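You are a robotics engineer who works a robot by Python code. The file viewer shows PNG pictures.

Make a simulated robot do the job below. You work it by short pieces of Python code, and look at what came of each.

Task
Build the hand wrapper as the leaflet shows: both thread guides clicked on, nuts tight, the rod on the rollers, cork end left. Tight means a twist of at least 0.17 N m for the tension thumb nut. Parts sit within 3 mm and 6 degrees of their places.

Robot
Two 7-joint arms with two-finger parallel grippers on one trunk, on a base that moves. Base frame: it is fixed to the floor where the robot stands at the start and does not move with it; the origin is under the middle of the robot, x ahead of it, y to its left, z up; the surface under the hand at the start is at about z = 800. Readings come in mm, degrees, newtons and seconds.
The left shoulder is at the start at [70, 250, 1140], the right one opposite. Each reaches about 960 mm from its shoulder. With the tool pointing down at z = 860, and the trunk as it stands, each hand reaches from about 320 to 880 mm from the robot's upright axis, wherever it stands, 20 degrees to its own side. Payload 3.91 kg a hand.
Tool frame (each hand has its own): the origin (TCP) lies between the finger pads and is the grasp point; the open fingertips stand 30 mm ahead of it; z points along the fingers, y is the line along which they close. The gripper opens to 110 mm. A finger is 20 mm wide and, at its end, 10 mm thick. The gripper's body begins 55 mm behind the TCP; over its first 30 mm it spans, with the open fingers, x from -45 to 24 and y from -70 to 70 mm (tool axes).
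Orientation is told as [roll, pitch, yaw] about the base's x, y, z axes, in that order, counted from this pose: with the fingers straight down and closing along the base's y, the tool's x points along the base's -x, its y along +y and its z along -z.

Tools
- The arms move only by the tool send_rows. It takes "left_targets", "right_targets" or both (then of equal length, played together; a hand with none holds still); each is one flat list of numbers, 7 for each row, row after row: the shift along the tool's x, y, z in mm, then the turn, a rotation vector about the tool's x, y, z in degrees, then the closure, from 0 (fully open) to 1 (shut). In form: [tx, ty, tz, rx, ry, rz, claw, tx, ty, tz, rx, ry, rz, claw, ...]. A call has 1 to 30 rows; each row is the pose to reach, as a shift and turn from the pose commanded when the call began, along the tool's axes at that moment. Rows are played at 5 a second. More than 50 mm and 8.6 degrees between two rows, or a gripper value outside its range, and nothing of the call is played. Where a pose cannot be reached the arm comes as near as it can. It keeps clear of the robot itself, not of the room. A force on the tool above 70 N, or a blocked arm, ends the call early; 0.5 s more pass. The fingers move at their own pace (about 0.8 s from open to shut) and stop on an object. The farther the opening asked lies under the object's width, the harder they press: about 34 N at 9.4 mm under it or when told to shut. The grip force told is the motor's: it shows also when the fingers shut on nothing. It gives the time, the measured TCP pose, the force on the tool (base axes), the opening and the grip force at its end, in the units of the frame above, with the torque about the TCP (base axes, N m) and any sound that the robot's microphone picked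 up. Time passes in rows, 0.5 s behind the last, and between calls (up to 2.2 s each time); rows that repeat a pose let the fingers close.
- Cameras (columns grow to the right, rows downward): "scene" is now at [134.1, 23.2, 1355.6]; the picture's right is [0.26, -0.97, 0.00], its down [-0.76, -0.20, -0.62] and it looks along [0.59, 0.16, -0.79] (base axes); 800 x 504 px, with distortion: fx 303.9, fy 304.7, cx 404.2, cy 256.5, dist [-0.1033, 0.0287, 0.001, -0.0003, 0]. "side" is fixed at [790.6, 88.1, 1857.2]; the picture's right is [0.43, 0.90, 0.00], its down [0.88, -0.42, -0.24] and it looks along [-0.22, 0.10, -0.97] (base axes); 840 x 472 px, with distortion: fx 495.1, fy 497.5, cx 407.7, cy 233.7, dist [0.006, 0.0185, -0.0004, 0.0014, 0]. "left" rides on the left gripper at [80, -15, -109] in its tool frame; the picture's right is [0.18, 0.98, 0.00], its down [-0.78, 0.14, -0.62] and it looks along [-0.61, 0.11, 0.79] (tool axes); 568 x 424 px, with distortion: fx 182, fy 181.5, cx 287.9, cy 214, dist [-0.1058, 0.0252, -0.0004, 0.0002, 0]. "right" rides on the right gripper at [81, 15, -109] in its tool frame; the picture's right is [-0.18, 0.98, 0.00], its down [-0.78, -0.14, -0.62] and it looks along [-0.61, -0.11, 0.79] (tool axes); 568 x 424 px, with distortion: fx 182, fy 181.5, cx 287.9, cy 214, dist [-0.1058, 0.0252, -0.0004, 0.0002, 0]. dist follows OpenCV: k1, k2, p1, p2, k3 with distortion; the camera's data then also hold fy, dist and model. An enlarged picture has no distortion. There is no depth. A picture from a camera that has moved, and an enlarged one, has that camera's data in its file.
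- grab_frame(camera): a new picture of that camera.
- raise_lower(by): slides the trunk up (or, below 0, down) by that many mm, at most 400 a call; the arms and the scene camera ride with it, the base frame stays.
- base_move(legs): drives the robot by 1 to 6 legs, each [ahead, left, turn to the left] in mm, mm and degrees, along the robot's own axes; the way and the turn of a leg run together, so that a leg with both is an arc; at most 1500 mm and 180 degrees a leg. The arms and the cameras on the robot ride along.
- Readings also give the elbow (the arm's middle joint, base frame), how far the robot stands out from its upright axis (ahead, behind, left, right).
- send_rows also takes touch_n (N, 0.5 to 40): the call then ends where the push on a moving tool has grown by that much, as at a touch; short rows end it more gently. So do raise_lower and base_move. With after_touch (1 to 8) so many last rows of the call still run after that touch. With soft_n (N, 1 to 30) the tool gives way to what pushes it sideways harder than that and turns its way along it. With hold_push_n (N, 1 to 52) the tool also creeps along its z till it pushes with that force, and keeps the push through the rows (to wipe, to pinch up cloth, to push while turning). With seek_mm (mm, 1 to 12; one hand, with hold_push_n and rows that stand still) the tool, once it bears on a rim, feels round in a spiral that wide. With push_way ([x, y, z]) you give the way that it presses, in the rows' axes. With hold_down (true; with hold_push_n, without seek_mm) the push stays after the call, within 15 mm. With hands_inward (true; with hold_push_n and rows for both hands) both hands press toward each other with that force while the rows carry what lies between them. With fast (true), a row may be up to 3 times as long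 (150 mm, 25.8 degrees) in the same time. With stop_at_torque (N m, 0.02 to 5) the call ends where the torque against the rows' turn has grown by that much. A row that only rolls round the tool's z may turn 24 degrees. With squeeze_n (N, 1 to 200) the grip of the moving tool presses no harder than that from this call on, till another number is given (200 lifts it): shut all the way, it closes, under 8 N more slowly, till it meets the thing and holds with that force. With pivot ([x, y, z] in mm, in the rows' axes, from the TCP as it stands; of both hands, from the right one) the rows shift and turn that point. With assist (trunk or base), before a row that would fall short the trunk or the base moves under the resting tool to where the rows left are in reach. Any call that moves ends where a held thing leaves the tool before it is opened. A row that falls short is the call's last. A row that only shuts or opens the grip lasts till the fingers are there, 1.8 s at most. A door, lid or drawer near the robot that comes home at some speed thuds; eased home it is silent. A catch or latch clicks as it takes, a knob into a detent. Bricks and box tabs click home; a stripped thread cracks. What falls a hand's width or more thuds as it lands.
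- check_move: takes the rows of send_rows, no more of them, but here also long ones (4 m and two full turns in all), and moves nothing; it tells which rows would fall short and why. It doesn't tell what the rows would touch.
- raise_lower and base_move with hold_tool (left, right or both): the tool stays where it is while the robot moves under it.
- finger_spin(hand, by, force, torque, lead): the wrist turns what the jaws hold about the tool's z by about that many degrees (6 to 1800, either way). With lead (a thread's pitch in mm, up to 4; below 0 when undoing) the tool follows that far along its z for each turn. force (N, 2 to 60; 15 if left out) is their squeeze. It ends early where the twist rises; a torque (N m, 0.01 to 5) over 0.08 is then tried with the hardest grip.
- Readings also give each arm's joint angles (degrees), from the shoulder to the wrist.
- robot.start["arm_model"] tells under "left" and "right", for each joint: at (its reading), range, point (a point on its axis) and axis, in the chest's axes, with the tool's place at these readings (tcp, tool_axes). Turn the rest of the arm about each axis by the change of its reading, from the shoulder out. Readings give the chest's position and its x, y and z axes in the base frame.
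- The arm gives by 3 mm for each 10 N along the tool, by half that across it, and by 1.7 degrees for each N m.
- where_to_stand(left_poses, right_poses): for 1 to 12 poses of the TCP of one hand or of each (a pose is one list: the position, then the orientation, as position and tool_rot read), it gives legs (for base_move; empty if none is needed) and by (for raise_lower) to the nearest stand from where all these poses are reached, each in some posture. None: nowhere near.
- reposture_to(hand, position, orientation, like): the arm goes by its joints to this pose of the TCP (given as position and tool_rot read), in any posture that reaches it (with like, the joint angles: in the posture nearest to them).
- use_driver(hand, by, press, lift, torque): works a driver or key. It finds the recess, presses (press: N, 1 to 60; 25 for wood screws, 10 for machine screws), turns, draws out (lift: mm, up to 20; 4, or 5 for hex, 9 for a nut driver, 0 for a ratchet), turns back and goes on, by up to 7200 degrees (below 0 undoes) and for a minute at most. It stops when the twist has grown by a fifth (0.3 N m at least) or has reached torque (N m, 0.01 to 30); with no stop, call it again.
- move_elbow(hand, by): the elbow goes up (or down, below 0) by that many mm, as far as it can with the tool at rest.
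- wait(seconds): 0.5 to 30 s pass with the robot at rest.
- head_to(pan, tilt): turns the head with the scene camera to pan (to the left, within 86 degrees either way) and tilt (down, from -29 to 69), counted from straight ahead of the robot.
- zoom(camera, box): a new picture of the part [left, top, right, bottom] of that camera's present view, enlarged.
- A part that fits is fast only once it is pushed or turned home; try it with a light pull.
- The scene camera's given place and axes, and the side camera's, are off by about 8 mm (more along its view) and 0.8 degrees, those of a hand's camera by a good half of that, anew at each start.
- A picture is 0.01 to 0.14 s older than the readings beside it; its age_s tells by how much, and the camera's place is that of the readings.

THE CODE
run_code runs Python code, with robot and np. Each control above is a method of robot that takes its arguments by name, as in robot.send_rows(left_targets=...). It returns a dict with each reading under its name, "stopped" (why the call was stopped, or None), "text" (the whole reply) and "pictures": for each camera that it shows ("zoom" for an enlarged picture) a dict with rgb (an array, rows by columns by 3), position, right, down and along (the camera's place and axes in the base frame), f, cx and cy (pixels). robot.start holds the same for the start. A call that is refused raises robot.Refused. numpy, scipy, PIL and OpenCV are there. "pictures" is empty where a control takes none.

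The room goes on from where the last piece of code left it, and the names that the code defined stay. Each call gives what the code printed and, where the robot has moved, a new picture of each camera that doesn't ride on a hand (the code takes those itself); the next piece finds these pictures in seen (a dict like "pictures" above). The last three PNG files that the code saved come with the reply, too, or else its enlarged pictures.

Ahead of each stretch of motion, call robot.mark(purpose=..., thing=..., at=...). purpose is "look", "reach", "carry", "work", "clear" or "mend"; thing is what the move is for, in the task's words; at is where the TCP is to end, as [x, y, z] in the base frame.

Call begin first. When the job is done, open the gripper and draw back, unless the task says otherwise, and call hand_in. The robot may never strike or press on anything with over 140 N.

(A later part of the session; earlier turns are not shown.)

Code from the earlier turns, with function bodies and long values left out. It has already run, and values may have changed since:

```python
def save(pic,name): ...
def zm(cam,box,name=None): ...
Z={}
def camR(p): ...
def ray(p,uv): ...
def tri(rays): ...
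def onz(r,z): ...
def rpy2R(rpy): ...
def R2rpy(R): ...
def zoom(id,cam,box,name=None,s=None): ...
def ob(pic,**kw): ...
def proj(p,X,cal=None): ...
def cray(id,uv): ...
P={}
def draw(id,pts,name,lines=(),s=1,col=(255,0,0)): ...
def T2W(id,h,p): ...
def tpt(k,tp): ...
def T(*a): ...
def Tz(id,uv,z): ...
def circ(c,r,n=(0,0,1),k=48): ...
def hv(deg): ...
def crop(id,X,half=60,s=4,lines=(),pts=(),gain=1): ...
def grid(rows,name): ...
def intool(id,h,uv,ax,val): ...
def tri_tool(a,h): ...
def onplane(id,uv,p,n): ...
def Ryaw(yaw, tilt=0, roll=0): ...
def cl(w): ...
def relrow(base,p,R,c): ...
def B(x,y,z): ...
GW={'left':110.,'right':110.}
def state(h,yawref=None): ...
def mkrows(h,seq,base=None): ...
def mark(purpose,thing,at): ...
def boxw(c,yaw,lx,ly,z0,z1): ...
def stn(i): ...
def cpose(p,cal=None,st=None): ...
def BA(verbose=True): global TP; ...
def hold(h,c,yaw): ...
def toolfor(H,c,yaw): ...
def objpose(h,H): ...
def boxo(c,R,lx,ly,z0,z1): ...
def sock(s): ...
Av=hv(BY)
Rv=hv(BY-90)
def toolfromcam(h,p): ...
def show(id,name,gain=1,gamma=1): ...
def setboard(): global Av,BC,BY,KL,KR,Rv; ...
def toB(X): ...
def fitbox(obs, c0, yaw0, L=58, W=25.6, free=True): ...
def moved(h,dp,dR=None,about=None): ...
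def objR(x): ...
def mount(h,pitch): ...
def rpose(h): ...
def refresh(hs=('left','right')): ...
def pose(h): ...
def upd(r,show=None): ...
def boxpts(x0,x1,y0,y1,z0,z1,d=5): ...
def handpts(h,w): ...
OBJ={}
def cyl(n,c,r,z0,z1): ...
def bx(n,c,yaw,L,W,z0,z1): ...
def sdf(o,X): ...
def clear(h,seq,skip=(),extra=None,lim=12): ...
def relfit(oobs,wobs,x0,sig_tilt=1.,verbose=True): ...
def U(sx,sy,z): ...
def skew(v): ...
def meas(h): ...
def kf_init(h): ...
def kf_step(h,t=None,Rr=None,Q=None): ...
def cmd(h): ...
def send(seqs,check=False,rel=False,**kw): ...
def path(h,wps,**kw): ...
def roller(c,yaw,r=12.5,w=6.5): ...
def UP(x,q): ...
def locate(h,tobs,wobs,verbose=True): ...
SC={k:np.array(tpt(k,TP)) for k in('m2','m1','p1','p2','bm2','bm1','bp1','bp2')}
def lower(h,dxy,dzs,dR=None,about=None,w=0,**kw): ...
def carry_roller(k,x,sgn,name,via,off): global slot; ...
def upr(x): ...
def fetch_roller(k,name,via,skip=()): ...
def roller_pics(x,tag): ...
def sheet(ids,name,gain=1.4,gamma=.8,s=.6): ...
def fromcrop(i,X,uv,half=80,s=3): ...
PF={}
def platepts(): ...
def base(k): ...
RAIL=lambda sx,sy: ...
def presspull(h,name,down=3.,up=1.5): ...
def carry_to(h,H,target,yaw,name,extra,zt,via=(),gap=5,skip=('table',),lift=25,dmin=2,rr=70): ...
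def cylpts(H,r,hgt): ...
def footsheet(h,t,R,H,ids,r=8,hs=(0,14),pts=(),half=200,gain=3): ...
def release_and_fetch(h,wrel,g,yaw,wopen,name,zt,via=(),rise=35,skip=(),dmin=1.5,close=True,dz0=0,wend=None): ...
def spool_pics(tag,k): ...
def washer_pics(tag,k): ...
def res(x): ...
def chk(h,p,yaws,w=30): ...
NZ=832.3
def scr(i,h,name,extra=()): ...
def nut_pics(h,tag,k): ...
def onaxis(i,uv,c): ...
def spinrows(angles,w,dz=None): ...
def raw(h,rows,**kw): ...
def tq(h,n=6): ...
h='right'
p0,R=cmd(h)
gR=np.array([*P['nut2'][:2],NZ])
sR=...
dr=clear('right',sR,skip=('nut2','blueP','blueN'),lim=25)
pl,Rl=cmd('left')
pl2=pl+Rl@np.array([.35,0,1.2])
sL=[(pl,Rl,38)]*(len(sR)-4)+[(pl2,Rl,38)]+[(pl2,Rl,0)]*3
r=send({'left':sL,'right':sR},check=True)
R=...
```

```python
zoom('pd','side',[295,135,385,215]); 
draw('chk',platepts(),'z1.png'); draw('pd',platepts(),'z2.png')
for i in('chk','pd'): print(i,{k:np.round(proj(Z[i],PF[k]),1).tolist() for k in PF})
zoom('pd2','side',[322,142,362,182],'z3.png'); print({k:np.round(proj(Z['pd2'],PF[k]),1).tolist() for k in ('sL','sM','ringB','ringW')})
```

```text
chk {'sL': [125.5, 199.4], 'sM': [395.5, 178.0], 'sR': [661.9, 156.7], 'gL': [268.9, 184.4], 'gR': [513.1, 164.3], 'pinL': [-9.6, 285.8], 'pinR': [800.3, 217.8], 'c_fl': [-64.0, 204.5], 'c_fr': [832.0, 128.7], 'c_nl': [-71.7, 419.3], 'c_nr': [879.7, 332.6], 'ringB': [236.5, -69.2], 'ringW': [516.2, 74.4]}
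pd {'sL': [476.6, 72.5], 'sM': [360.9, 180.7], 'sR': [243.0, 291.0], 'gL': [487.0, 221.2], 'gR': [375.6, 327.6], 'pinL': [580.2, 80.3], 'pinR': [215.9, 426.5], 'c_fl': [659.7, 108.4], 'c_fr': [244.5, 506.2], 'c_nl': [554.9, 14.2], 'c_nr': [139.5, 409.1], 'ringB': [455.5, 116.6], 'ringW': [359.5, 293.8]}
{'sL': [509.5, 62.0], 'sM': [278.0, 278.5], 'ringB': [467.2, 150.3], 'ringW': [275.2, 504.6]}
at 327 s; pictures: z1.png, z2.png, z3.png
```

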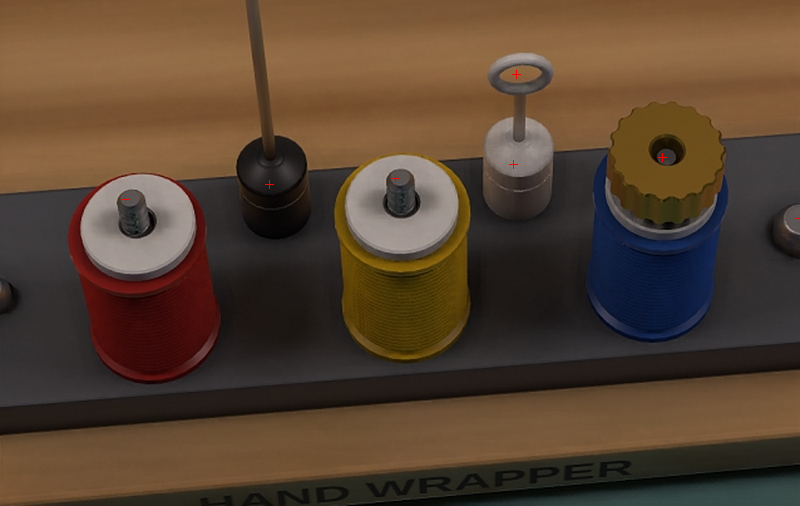

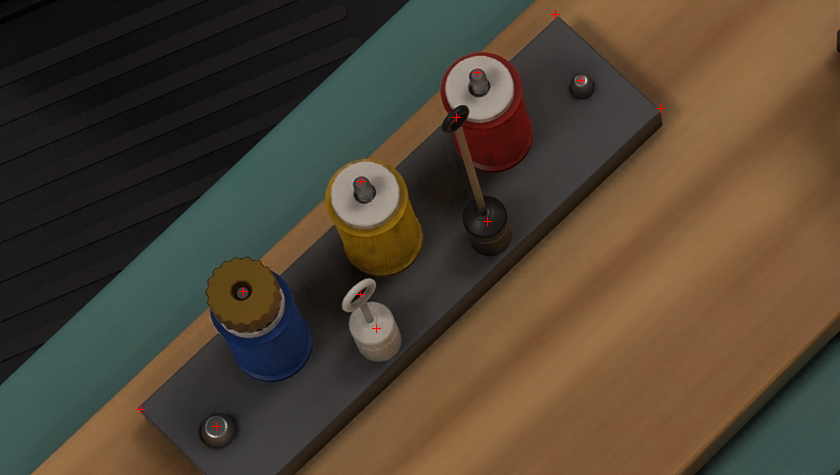

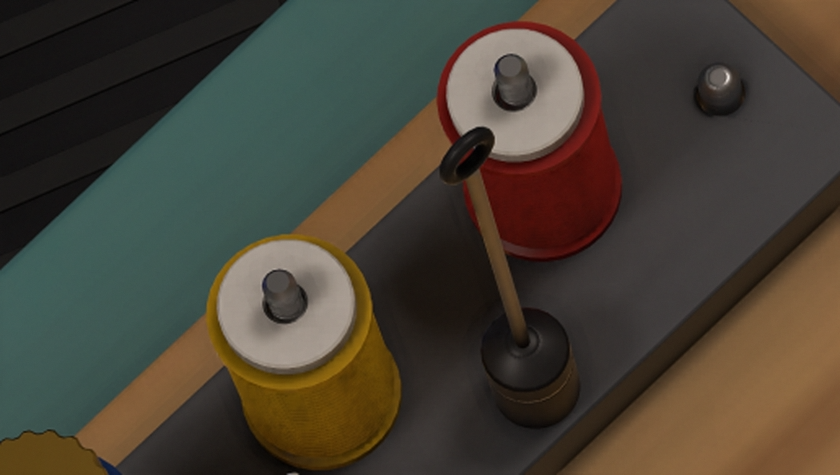

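```python
sh2=.5*Rv+.35*Av
for k in('sL','sM','sR','gL','gR','ringB','ringW','c_fl','c_fr','c_nl','c_nr'): PF[k]=PF[k]+sh2
x=intool('n1b','left',(426,323),2,19.2); print(x)
HN=np.array([x[0],0,32.4]); del OBJ['nut1']
ok=carry_to('left',HN,PF['sL'],28,'brass thumb nut',cylpts(HN,12,13),1003,gap=2.5,skip=('table',),lift=30,rr=50)
if ok: nut_pics('left','n1c','sL')
```

```text
[ 0.2   0.17 19.2 ]
17 rows; near: {'st0': (4.3, 16), 'gbs': (19.3, 16), 'gbr': (16.0, 14), 'redP': (12.5, 16)}
17 rows: every row is in reach
left cam-p [370.58 152.01 930.25] [ 0.07 -0.16 27.74] read [366.9, 152.3, 930.1] [-0.1, 0.0, 27.7] F [0.3, 0.6, 0.0] T [-0.01, 0.0, 0.01] w 23.0 gf 34.0 j [80.3, 45.4, -82.0, 138.9, 86.0, -95.9, 120.6]
  t 331.1 stopped None {}
  kf left innov [ 0.84 -0.68  0.86] [ 0.04 -0.08 -0.29] cmd [367.95 152.67 929.55] [-0.    0.   27.99]
part at [-54.18 -49.4  897.85] target [-55.77 -51.78 894.42]
n1cs {'m2': [593, 121], 'm1': [491, 139], 'p1': [238, 183], 'p2': [132, 202], 'bm2': [553, -51], 'bm1': [457, -35], 'bp1': [220, 4], 'bp2': [120, 20]}
n1cd {'m2': [197, 238], 'm1': [247, 180], 'p1': [366, 41], 'p2': [414, -16], 'bm2': [334, 337], 'bm1': [384, 278], 'bp1': [502, 137], 'bp2': [550, 79]}
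n1c {'sL': [389, 352], 'sM': [132, 281], 'gL': [264, 330], 'gR': [60, 275], 'pinL': [494, 328], 'c_fl': [498, 400], 'c_nl': [574, 244], 'ringB': [197, 589], 'ringW': [3, 342]}
n1cs {'sL': [398, 328], 'sM': [631, 310], 'gL': [522, 316], 'gR': [732, 299], 'pinL': [280, 405], 'c_fl': [235, 334], 'c_nl': [229, 518], 'ringB': [493, 97], 'ringW': [735, 221]}
n1cd {'sL': [416, 301], 'sM': [278, 430], 'sR': [137, 562], 'gL': [429, 479], 'gR': [295, 606], 'pinL': [540, 308], 'c_fl': [635, 344], 'c_nl': [510, 231], 'ringB': [391, 354], 'ringW': [276, 566]}
at 331 s; pictures: scene, side, z1.png, z2.png, z3.png
```

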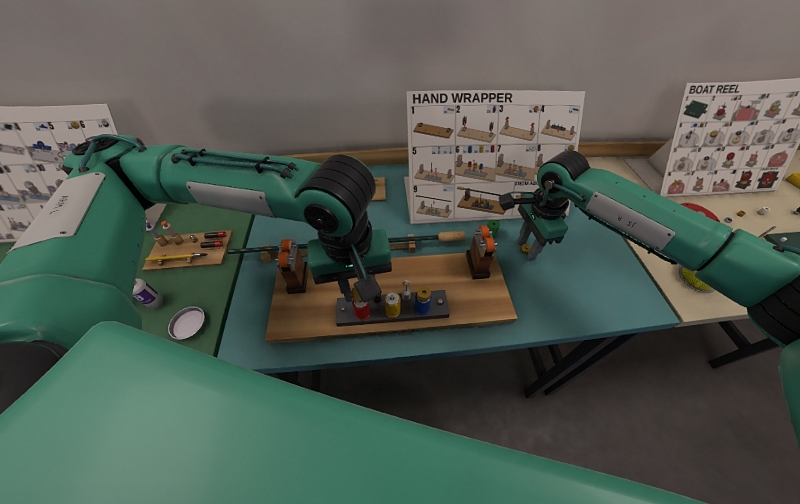

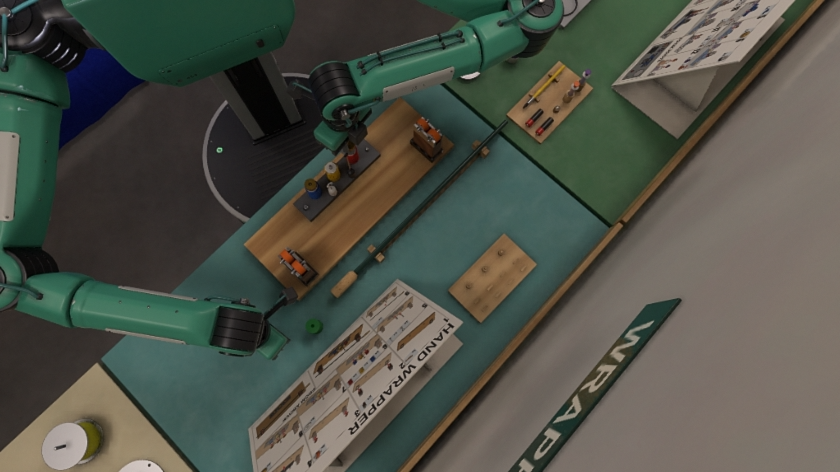

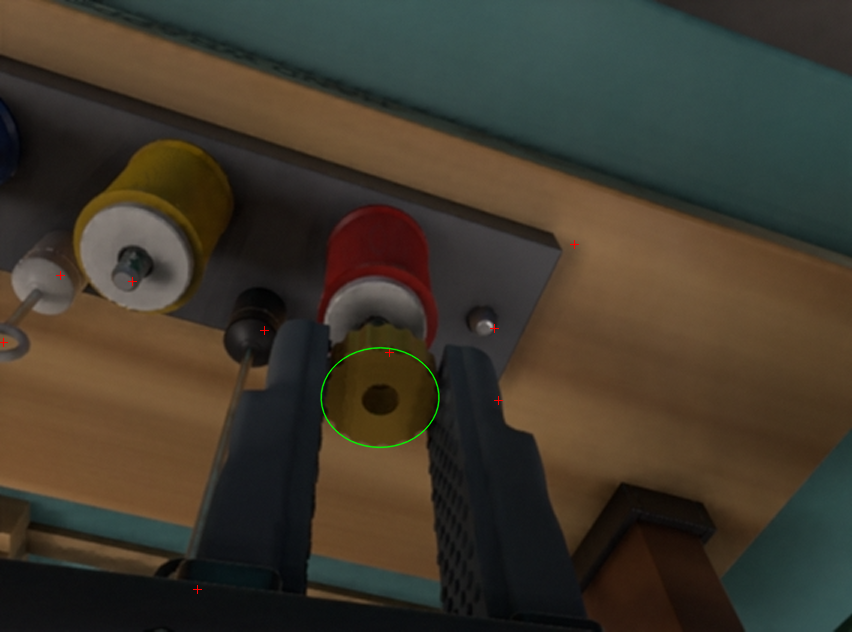

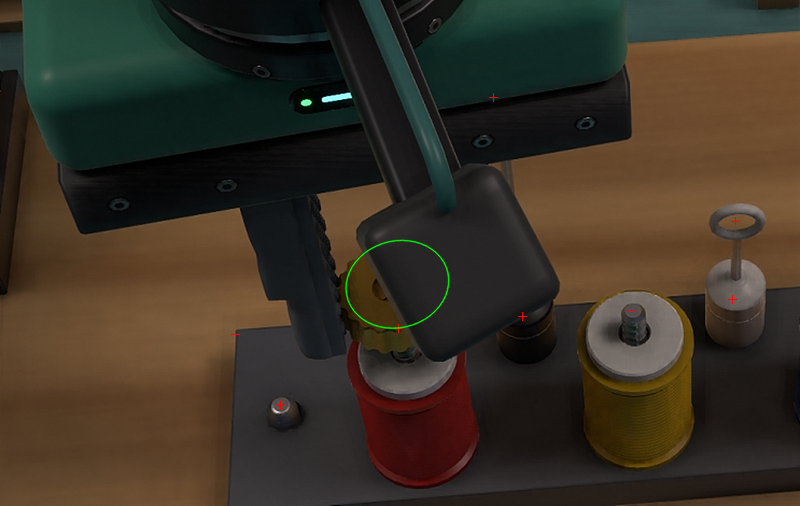

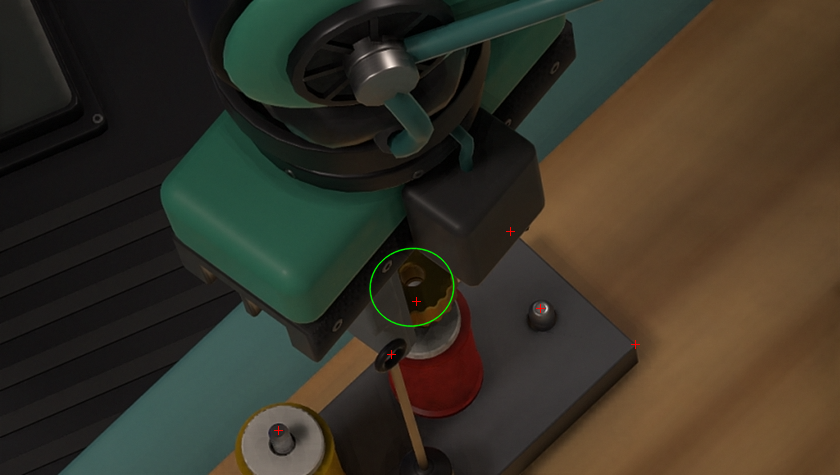

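```python
wob=[('n1c',PF['sM'],(122,281)),('n1c',PF['pinL'],(485,327)),('n1c',PF['c_nl'],(561,248))]
sob=[('n1cs',PF['sM'],(632,311)),('n1cs',PF['pinL'],(281,405)),('n1cs',PF['ringW'],(737,221))]
dob=[('n1cd',PF['sM'],(279,432)),('n1cd',PF['pinL'],(541,310)),('n1cd',PF['c_fl'],(636,346)),('n1cd',PF['ringB'],(391,355))]
tob=[('n1cs',SC['m2'],(585,123)),('n1cs',SC['m1'],(482,141)),('n1cs',SC['p1'],(226,186)),('n1cs',SC['p2'],(120,205)),
('n1cd',SC['bm2'],(337,325)),('n1cd',SC['bm1'],(387,267)),('n1cd',SC['bp2'],(555,68))]
t,R=locate('left',tob,wob+sob+dob)
print('nut',toB(t+R@HN),'stud',toB(PF['sL']),R2rpy(R))
```

```text
true tool [-56.43 -50.83 931.78] delta [-2.24  1.59  1.53 -0.06  0.09  0.07] sd [0.19 0.17 0.36] res [-1.  0. -0.  0.  0.  0. -0.  0.  0.  1. -0.  0. -1.  0.  0.  0. -1.  1.  1. -2.  0. -1.  0.  0. -1.  0. -0. -0.  0. -0. -0. -1.  1. -0.]
nut [-56.44 -51.   899.38] stud [-55.77 -51.78 894.42] [ 0.06 -0.06 27.81]
at 331 s; pictures: none, as the robot has not moved
```

```python
mark('carry','brass thumb nut',PF['sL']+[0,0,26])
lower('left',.65*Rv-.8*Av,[1.5,3,4,5,6.5,8,9.5,11,12.3],touch_n=3.5)
nut_pics('left','n1d2','sL')
```

```text
left cam-p [368.18 151.31 923.75] [-0.04 -0.05 27.73] read [366.6, 151.1, 923.9] [-0.1, 0.0, 27.7] F [0.1, 0.8, -0.7] T [0.01, -0.04, 0.0] w 23.0 gf 33.5 j [79.6, 45.2, -82.6, 138.9, 84.8, -95.5, 120.8]
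  t 333.0 stopped stopped in row 7 (left hand): the force on the tool changed by as much as was asked; the commanded pose now lies on the row's line, as far along as the tool got {}
  kf left innov [-0.04 -0.67  3.99] [-0.07  0.01 -0.28] cmd [367.4  151.68 924.  ] [-0.    0.   27.98]
  went down 6.5
n1d2s {'m2': [594, 149], 'm1': [493, 167], 'p1': [242, 211], 'p2': [137, 230], 'bm2': [554, -24], 'bm1': [459, -8], 'bp1': [223, 32], 'bp2': [124, 48]}
n1d2d {'m2': [196, 242], 'm1': [245, 184], 'p1': [363, 46], 'p2': [411, -10], 'bm2': [332, 339], 'bm1': [381, 281], 'bp1': [499, 141], 'bp2': [547, 84]}
n1d2 {'sL': [386, 376], 'sM': [122, 305], 'gL': [259, 349], 'gR': [51, 294], 'pinL': [493, 346], 'c_fl': [498, 418], 'c_nl': [574, 262], 'ringB': [187, 627]}
n1d2s {'sL': [398, 328], 'sM': [631, 310], 'gL': [522, 316], 'gR': [732, 299], 'pinL': [280, 405], 'c_fl': [236, 333], 'c_nl': [229, 518], 'ringB': [494, 96], 'ringW': [735, 221]}
n1d2d {'sL': [416, 301], 'sM': [278, 430], 'sR': [137, 562], 'gL': [429, 479], 'gR': [295, 606], 'pinL': [540, 308], 'c_fl': [635, 344], 'c_nl': [510, 231], 'ringB': [391, 354], 'ringW': [276, 566]}
at 333 s; pictures: scene, side, z1.png, z2.png, z3.png
```

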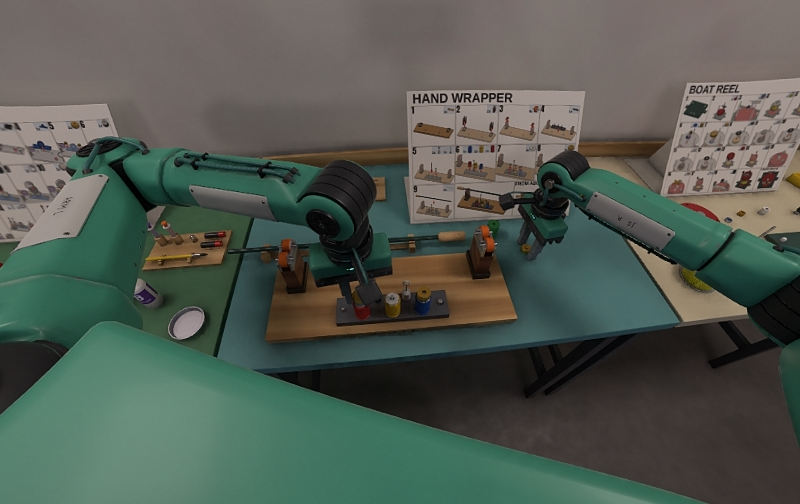

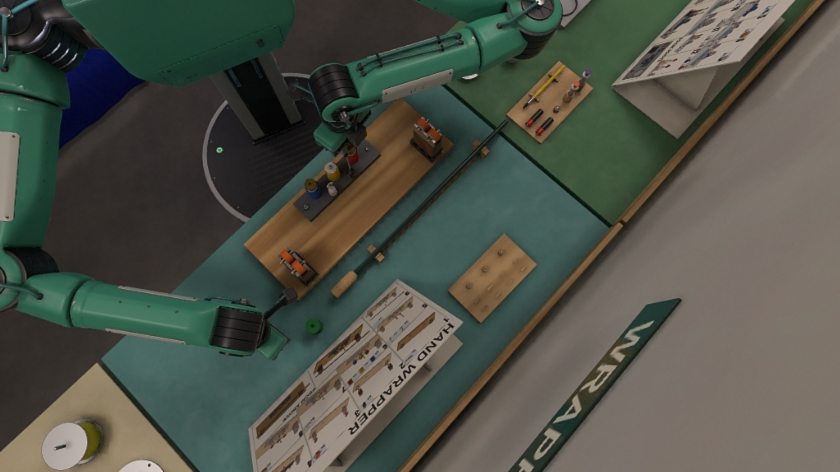

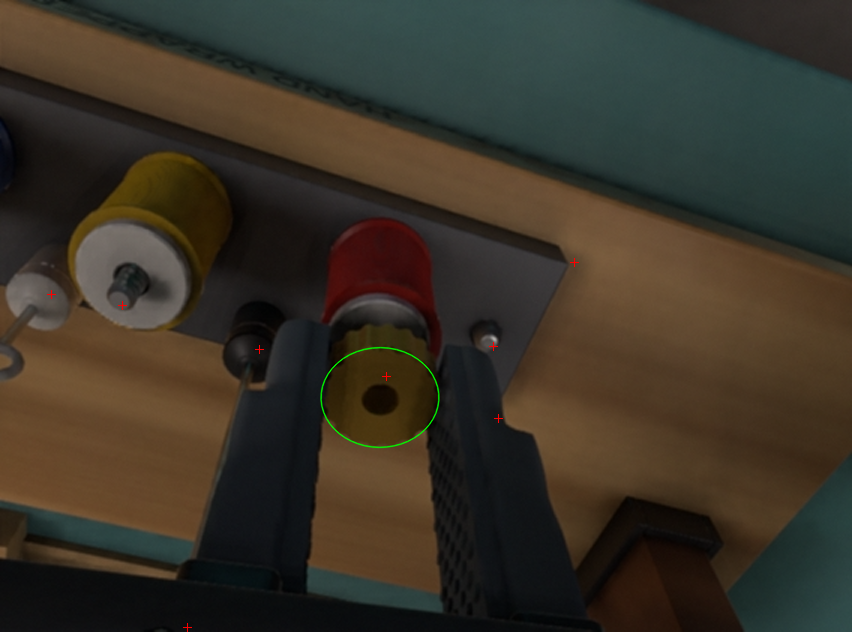

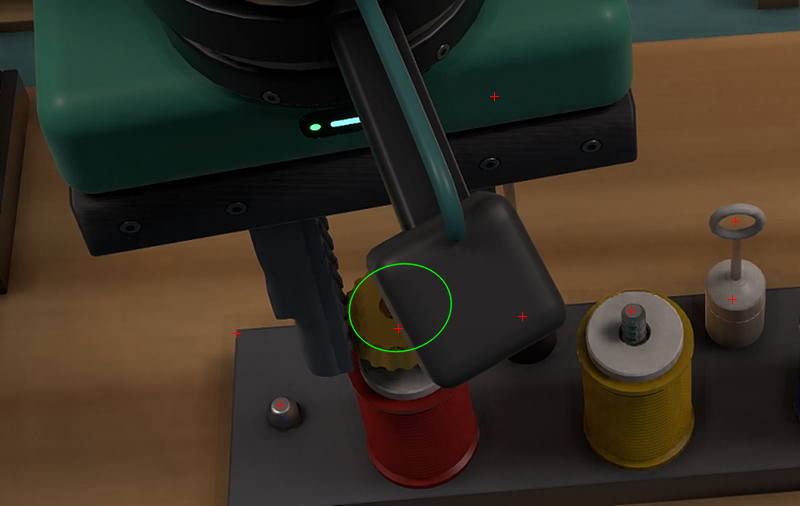

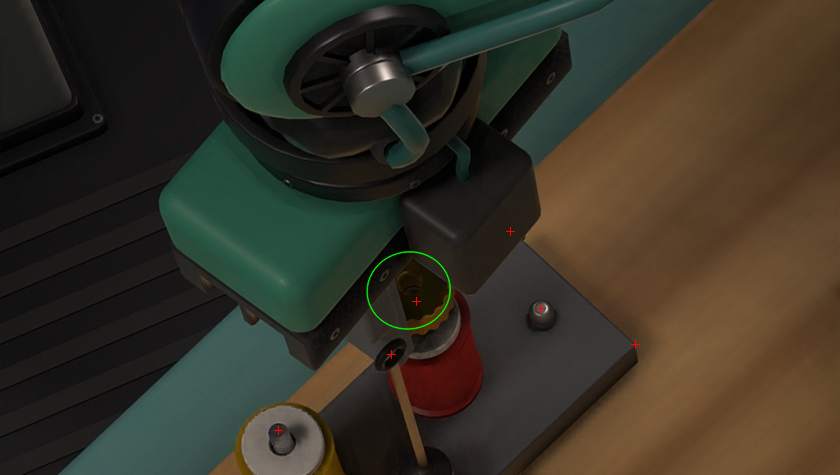

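```python
wob=[('n1d2',PF['sM'],(118,300)),('n1d2',PF['pinL'],(489,341)),('n1d2',PF['c_nl'],(567,262))]
sob=[('n1d2s',PF['sM'],(632,311)),('n1d2s',PF['pinL'],(281,405)),('n1d2s',PF['ringW'],(737,221))]
dob=[('n1d2d',PF['sM'],(279,432)),('n1d2d',PF['pinL'],(541,310)),('n1d2d',PF['c_fl'],(636,346)),('n1d2d',PF['ringB'],(391,355))]
tob=[('n1d2s',SC['m2'],(591,146)),('n1d2s',SC['m1'],(489,163)),('n1d2s',SC['p1'],(236,208)),('n1d2s',SC['p2'],(130,227)),
('n1d2d',SC['bm2'],(335,334)),('n1d2d',SC['bm1'],(384,276)),('n1d2d',SC['bp2'],(551,78))]
t,R=locate('left',tob,wob+sob+dob)
print('nut',toB(t+R@HN),'stud',toB(PF['sL']),R2rpy(R))
zoom('n1e','left',[260,160,320,220],'z1.png'); show('n1e','z1.png',2,.8)
zoom('n1f','side',[340,140,362,160],'z2.png'); show('n1f','z2.png',2.5,.8)
```

```text
true tool [-55.52 -52.06 925.63] delta [-0.68  1.    1.87  0.    0.05  0.06] sd [0.19 0.17 0.36] res [-1. -0. -0.  0.  0.  0.  0.  0. -0.  0. -0. -0. -1.  0.  0.  0. -1.  1.  1. -2.  0. -1.  0.  0. -0.  0. -0. -0.  0. -0. -0. -1.  0.  0.]
nut [-55.48 -52.26 893.23] stud [-55.77 -51.78 894.42] [-0.01 -0.   27.8 ]
at 333 s; pictures: z1.png, z2.png
```

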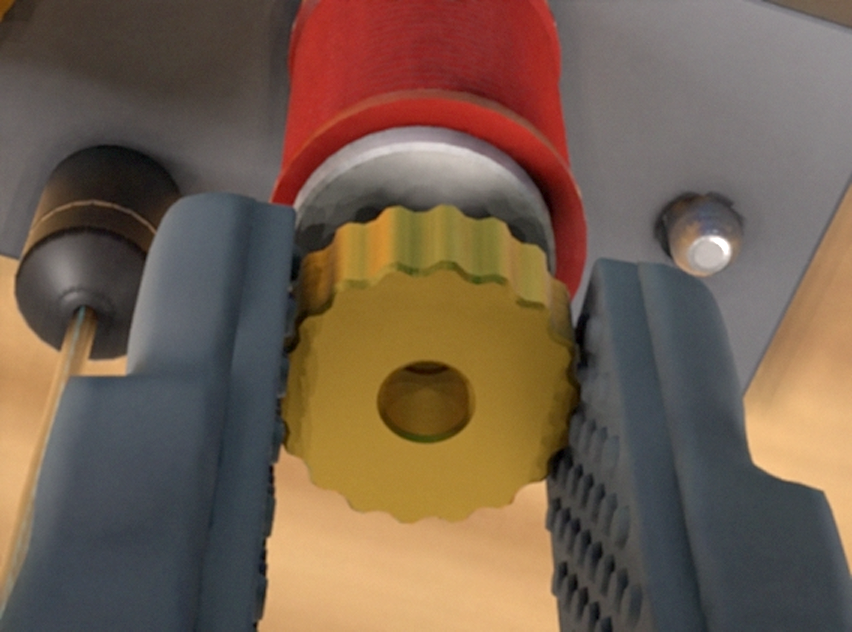

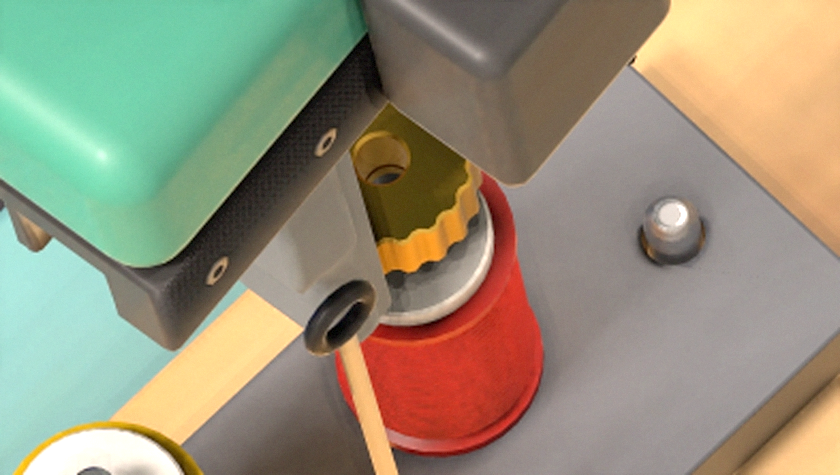

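```python
lower('left',-.25*Rv+.45*Av,[.3,1.2,2.4,3.6,4.8,6],touch_n=5)
zoom('n1e','left',[260,160,320,220],'z1.png'); show('n1e','z1.png',2,.8)
zoom('n1g','side',[340,140,362,160],'z2.png'); show('n1g','z2.png',2.5,.8)
print(onaxis('n1f',(383,157),PF['sL']))
```

```text
left cam-p [367.8  151.6  919.02] [-0.12 -0.11 27.79] read [366.6, 152.2, 918.7] [-0.2, -0.1, 27.8] F [1.4, 1.5, 3.4] T [-0.06, 0.0, 0.01] w 23.0 gf 34.1 j [78.9, 45.5, -83.0, 139.0, 83.8, -95.1, 120.5]
  t 334.4 stopped None {}
  kf left innov [-0.73 -0.4  -0.16] [ 0.02 -0.17 -0.2 ] cmd [367.61 152.03 917.92] [-0.01 -0.   27.97]
  went down 4.7
(np.float64(908.0), np.float64(0.9))
at 334 s; pictures: scene, side, z1.png, z2.png
```

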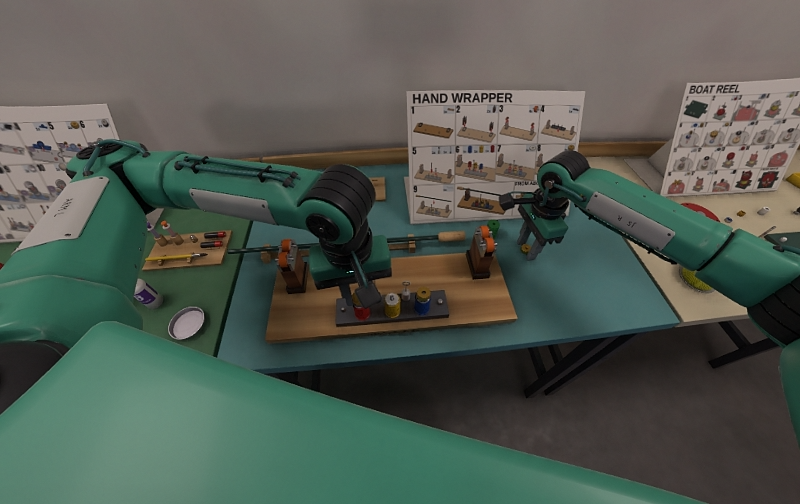

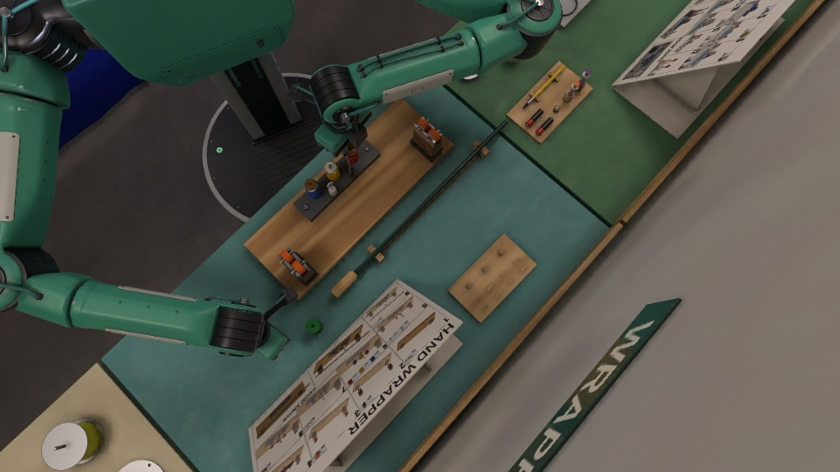

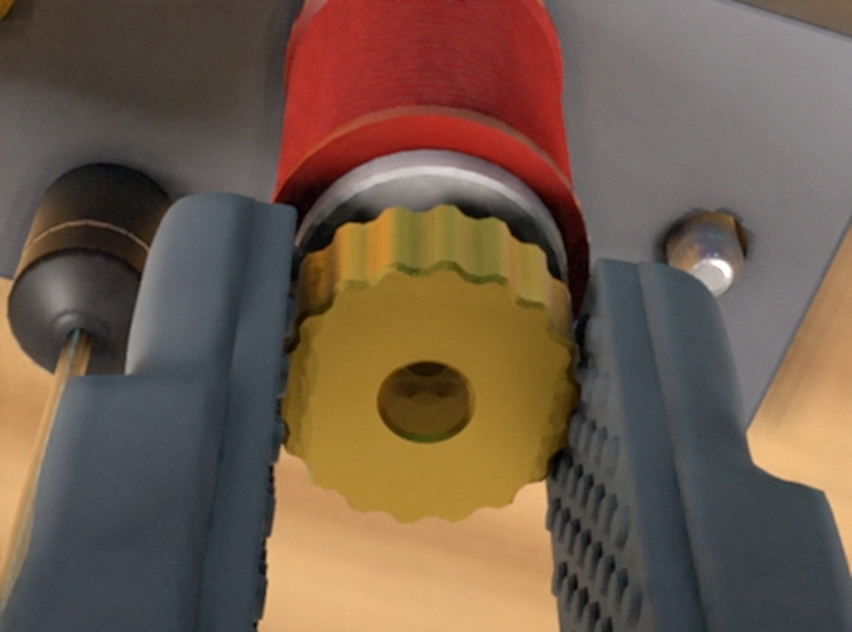

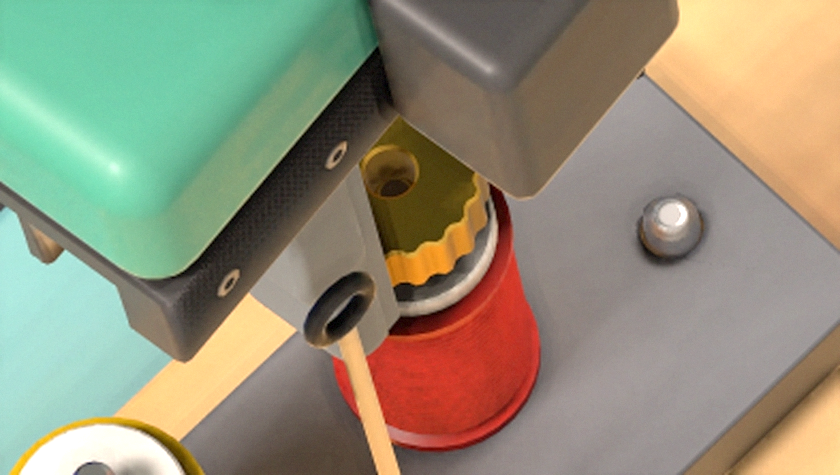

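```python
SW=110.; WO=1-31/110
def cycle_rows(n,pitch=1.,z0=0.):
    rows=[]; z=z0
    for c in range(n):
        for a in(14,37,60,83,102,SW): rows.append([0,0,z+pitch*a/360,0,0,a,1.])
        z+=pitch*SW/360
        rows.append([0,0,z,0,0,SW,WO])
        for a in(92,68,44,20,0): rows.append([0,0,z,0,0,a,WO])
        rows.append([0,0,z,0,0,0,1.])
    return rows
mark('work','brass thumb nut',pose('left')[0]-[0,0,4])
r=raw('left',cycle_rows(1),squeeze_n=14,stop_at_torque=.13)
zoom('n1e','left',[260,160,320,220],'z1.png'); show('n1e','z1.png',2,.8)
zoom('n1g','side',[340,140,362,160],'z2.png'); show('n1g','z2.png',2.5,.8)
```

```text
left cam-p [368.04 152.23 918.29] [-0.02 -0.07 28.15] read [365.1, 151.5, 916.5] [-0.1, 0.0, 28.2] F [0.7, 0.0, 0.5] T [0.0, -0.02, -0.04] w 23.0 gf 13.0 j [78.3, 45.5, -83.0, 138.9, 83.3, -95.2, 120.7]
  t 338.1 stopped None {}
at 338 s; pictures: scene, side, z1.png, z2.png
```

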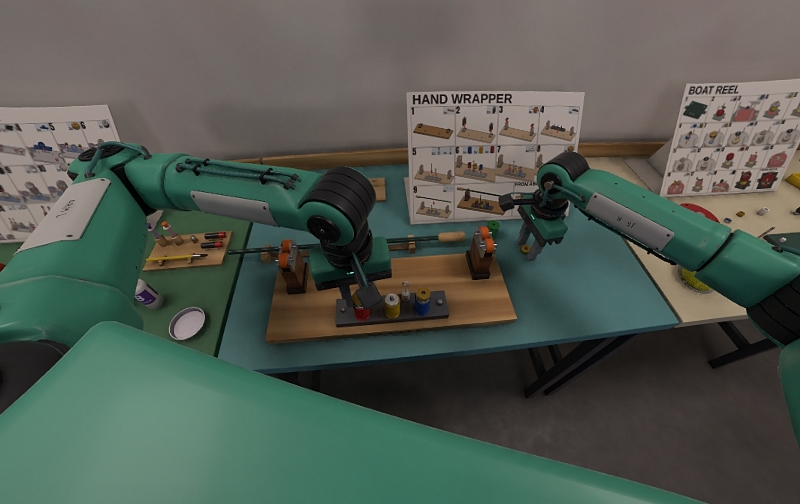

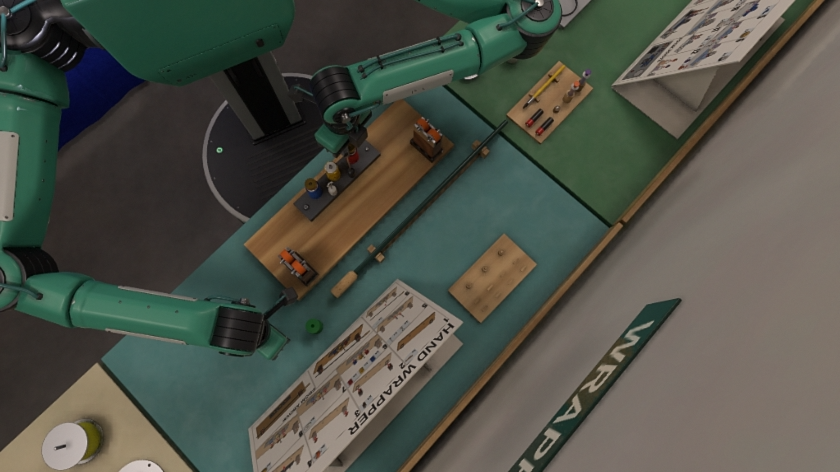

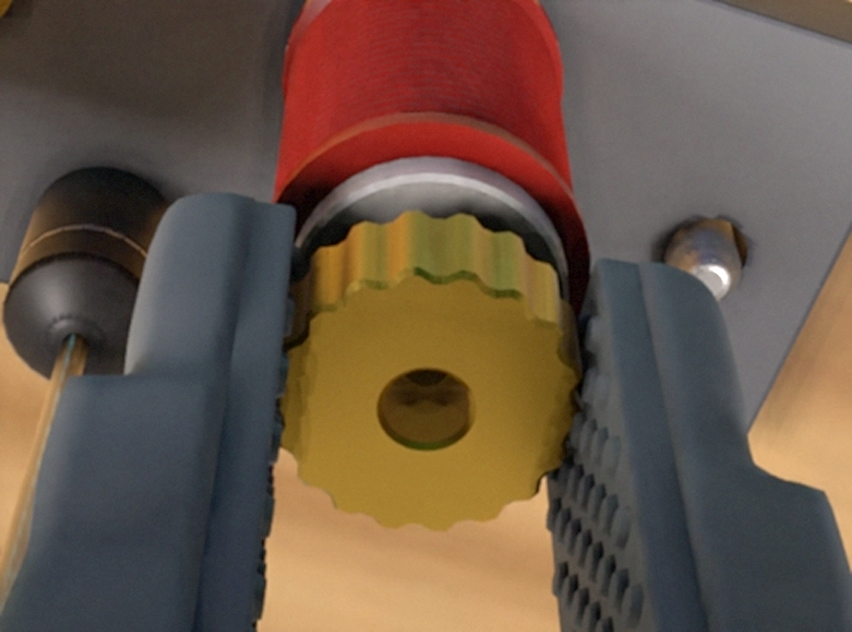

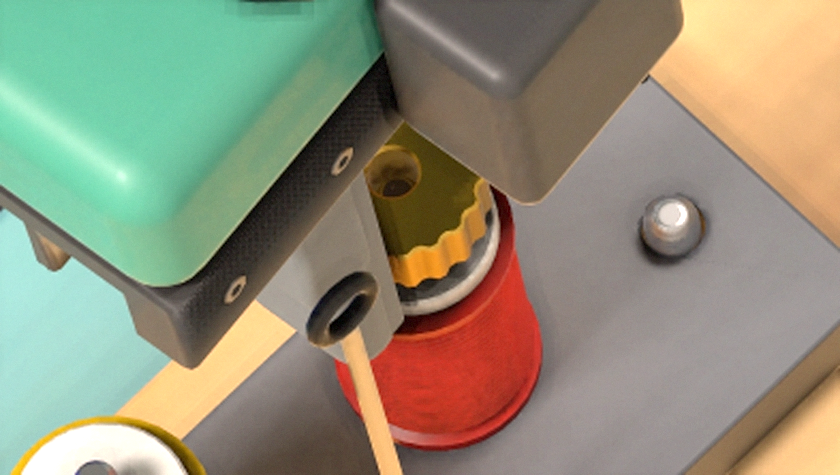

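```python
NS=1
for c in range(3):
    r=raw('left',cycle_rows(2,.85),squeeze_n=14,stop_at_torque=.13)
    if r['stopped']: break
    NS+=2
print(NS)
zoom('n1e','left',[260,160,320,220],'z1.png'); show('n1e','z1.png',2,.8)
zoom('n1g','side',[340,140,362,160],'z2.png'); show('n1g','z2.png',2.5,.8)
```

```text
left cam-p [367.82 152.96 918.06] [-0.32  0.25 28.08] read [366.6, 151.6, 916.8] [-0.4, 0.3, 28.2] F [0.0, 0.5, 0.0] T [-0.02, -0.01, -0.04] w 23.1 gf 13.1 j [78.7, 45.8, -82.8, 139.0, 83.9, -94.9, 120.5]
  t 345.6 stopped None {}
left cam-p [368.42 152.64 914.63] [ 0.18  0.22 28.1 ] read [366.0, 151.9, 915.7] [0.1, 0.3, 28.1] F [1.3, -0.6, 0.4] T [0.04, -0.02, -0.01] w 23.3 gf 12.2 j [78.2, 45.5, -82.6, 138.7, 83.7, -95.5, 120.5]
  t 353.1 stopped None {}
left cam-p [367.38 153.31 916.55] [ 0.04 -0.17 28.23] read [366.3, 152.6, 917.1] [0.0, -0.2, 28.2] F [0.1, 0.9, 1.0] T [-0.05, 0.05, 0.01] w 23.3 gf 12.2 j [78.7, 45.4, -83.2, 138.9, 83.4, -95.3, 120.9]
  t 360.4 stopped None {}
7
at 360 s; pictures: scene, side, z1.png, z2.png
```

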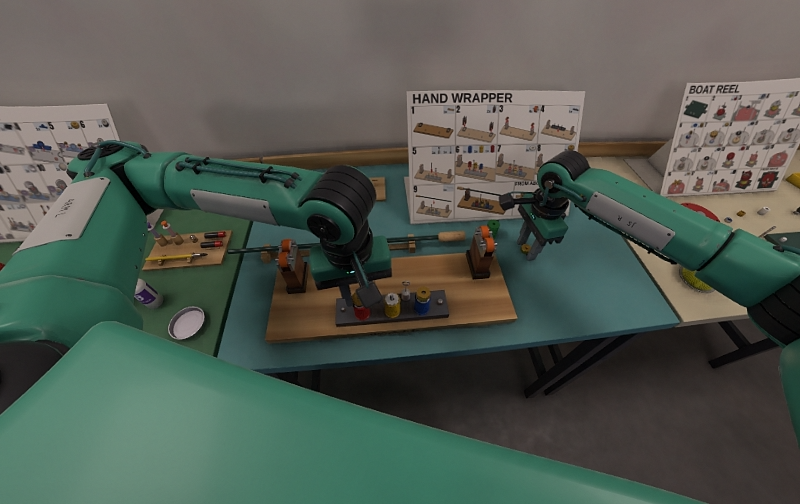

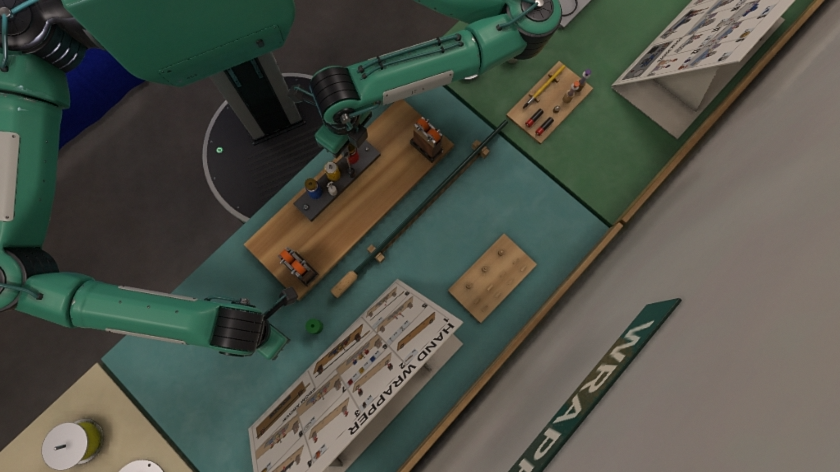

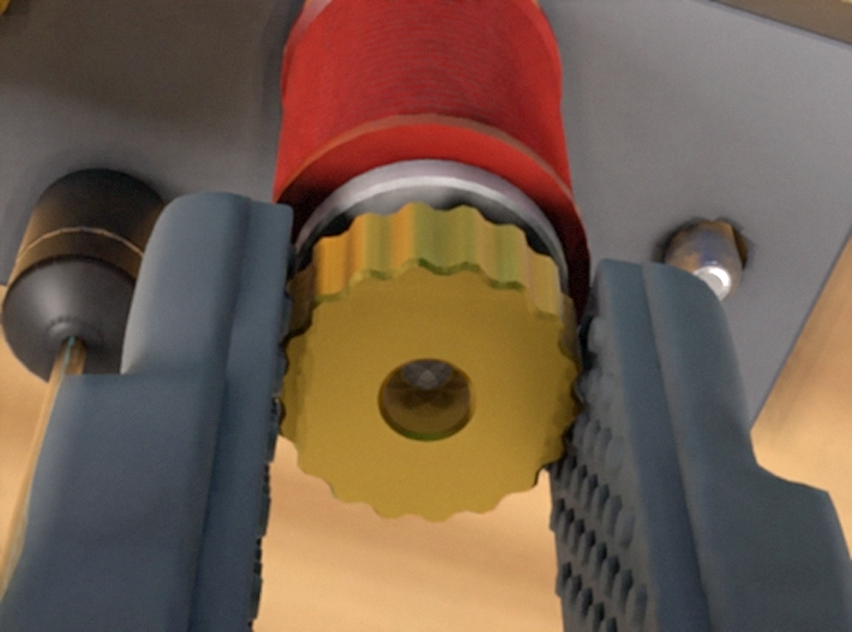

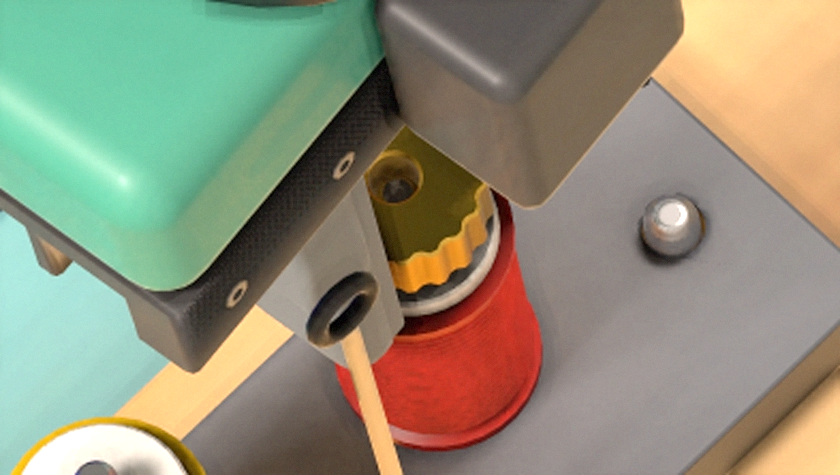

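```python
for c in range(4):
    r=raw('left',cycle_rows(2,1.0),squeeze_n=14,stop_at_torque=.13)
    if r['stopped']: break
    NS+=2
print(NS)
zoom('n1e','left',[260,160,320,220],'z1.png'); show('n1e','z1.png',2,.8)
zoom('n1g','side',[340,140,362,160],'z2.png'); show('n1g','z2.png',2.5,.8)
```

```text
left cam-p [368.22 151.59 914.62] [ 0.03 -0.22 28.18] read [366.3, 151.5, 915.0] [0.0, -0.2, 28.2] F [0.2, 0.6, -0.1] T [-0.06, 0.07, 0.01] w 23.3 gf 12.1 j [78.3, 45.3, -82.8, 139.0, 83.3, -95.5, 121.0]
  t 367.7 stopped None {}
left cam-p [368.79 153.62 915.68] [-0.08 -0.07 28.05] read [367.2, 153.5, 914.4] [0.0, 0.0, 28.1] F [0.5, 0.3, 1.2] T [0.0, 0.01, 0.01] w 23.3 gf 12.4 j [77.9, 45.5, -82.7, 138.8, 83.1, -95.4, 120.5]
  t 375.0 stopped None {}
left cam-p [367.24 152.11 915.41] [ 0.   -0.01 28.23] read [366.1, 152.3, 915.2] [0.0, 0.1, 28.2] F [-0.3, 0.0, -0.6] T [0.03, -0.01, 0.01] w 23.0 gf 12.3 j [78.7, 45.5, -83.2, 138.9, 83.6, -95.0, 120.8]
  t 382.3 stopped None {}
left cam-p [369.51 151.67 913.72] [  0.04  -0.08 -55.5 ] read [366.4, 152.4, 915.1] [0.0, 0.0, -55.6] F [-0.7, -0.4, -0.3] T [0.0, 0.0, -0.06] w 22.6 gf 11.1 j [80.5, 45.7, -86.1, 138.8, 83.3, -93.0, 37.2]
  t 383.9 stopped stopped in row 5 (left hand): the torque grew by the amount asked; the commanded pose is now the measured one {}
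13
at 384 s; pictures: scene, side, z1.png, z2.png
```

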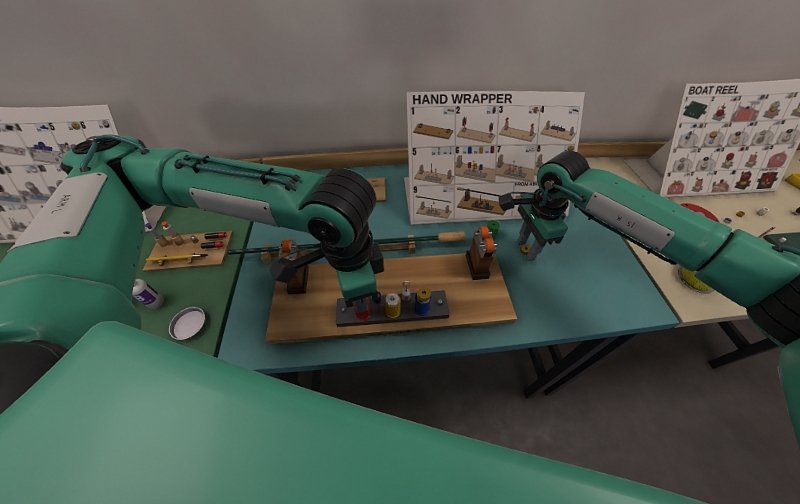

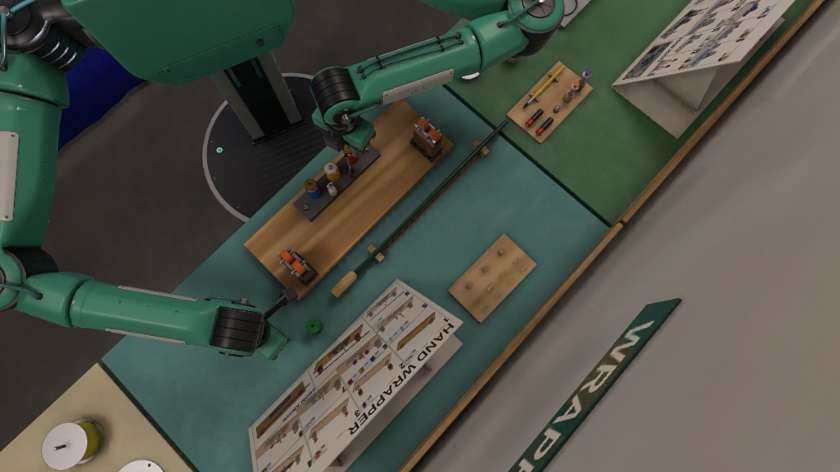

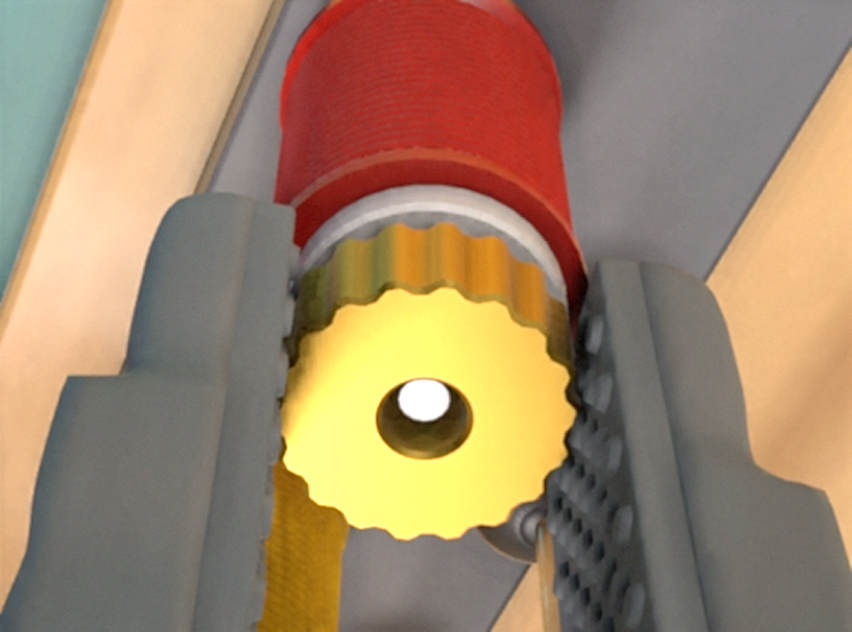

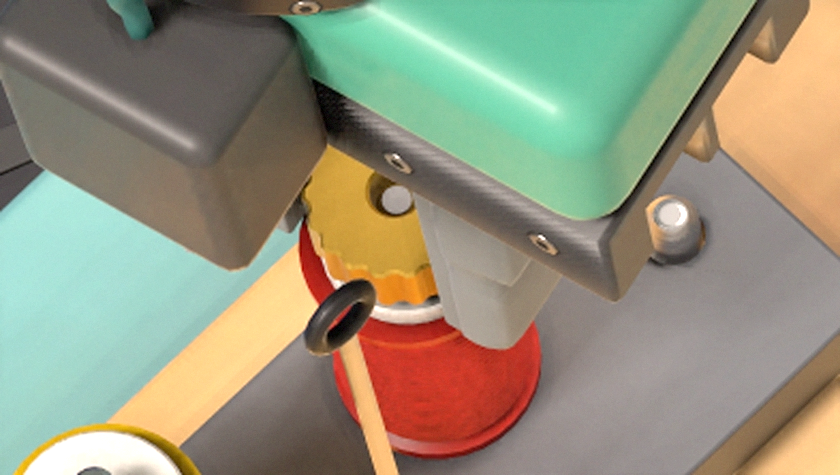

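```python
print([intool('n1e','left',(424,418),2,z) for z in(16.5,17.5,18.5)])
r=raw('left',spinrows([0,1.5,3,4.5,6,7.5],0),squeeze_n=200,stop_at_torque=.36)
zoom('n1e2','left',[260,160,320,220],'z1.png'); show('n1e2','z1.png',2,.8)
```

```text
[array([ 0.37,  0.01, 16.5 ]), array([-0.27,  0.13, 17.5 ]), array([-0.91,  0.25, 18.5 ])]
left cam-p [367.64 151.2  915.66] [ -0.1   -0.13 -62.4 ] read [366.6, 152.5, 915.1] [-0.1, 0.0, -62.3] F [-0.1, -0.7, 0.8] T [-0.06, -0.04, 0.25] w 22.4 gf 32.5 j [80.6, 45.7, -86.2, 138.8, 83.3, -93.0, 30.3]
  t 386.4 stopped None {}
at 386 s; pictures: scene, side, z1.png
```

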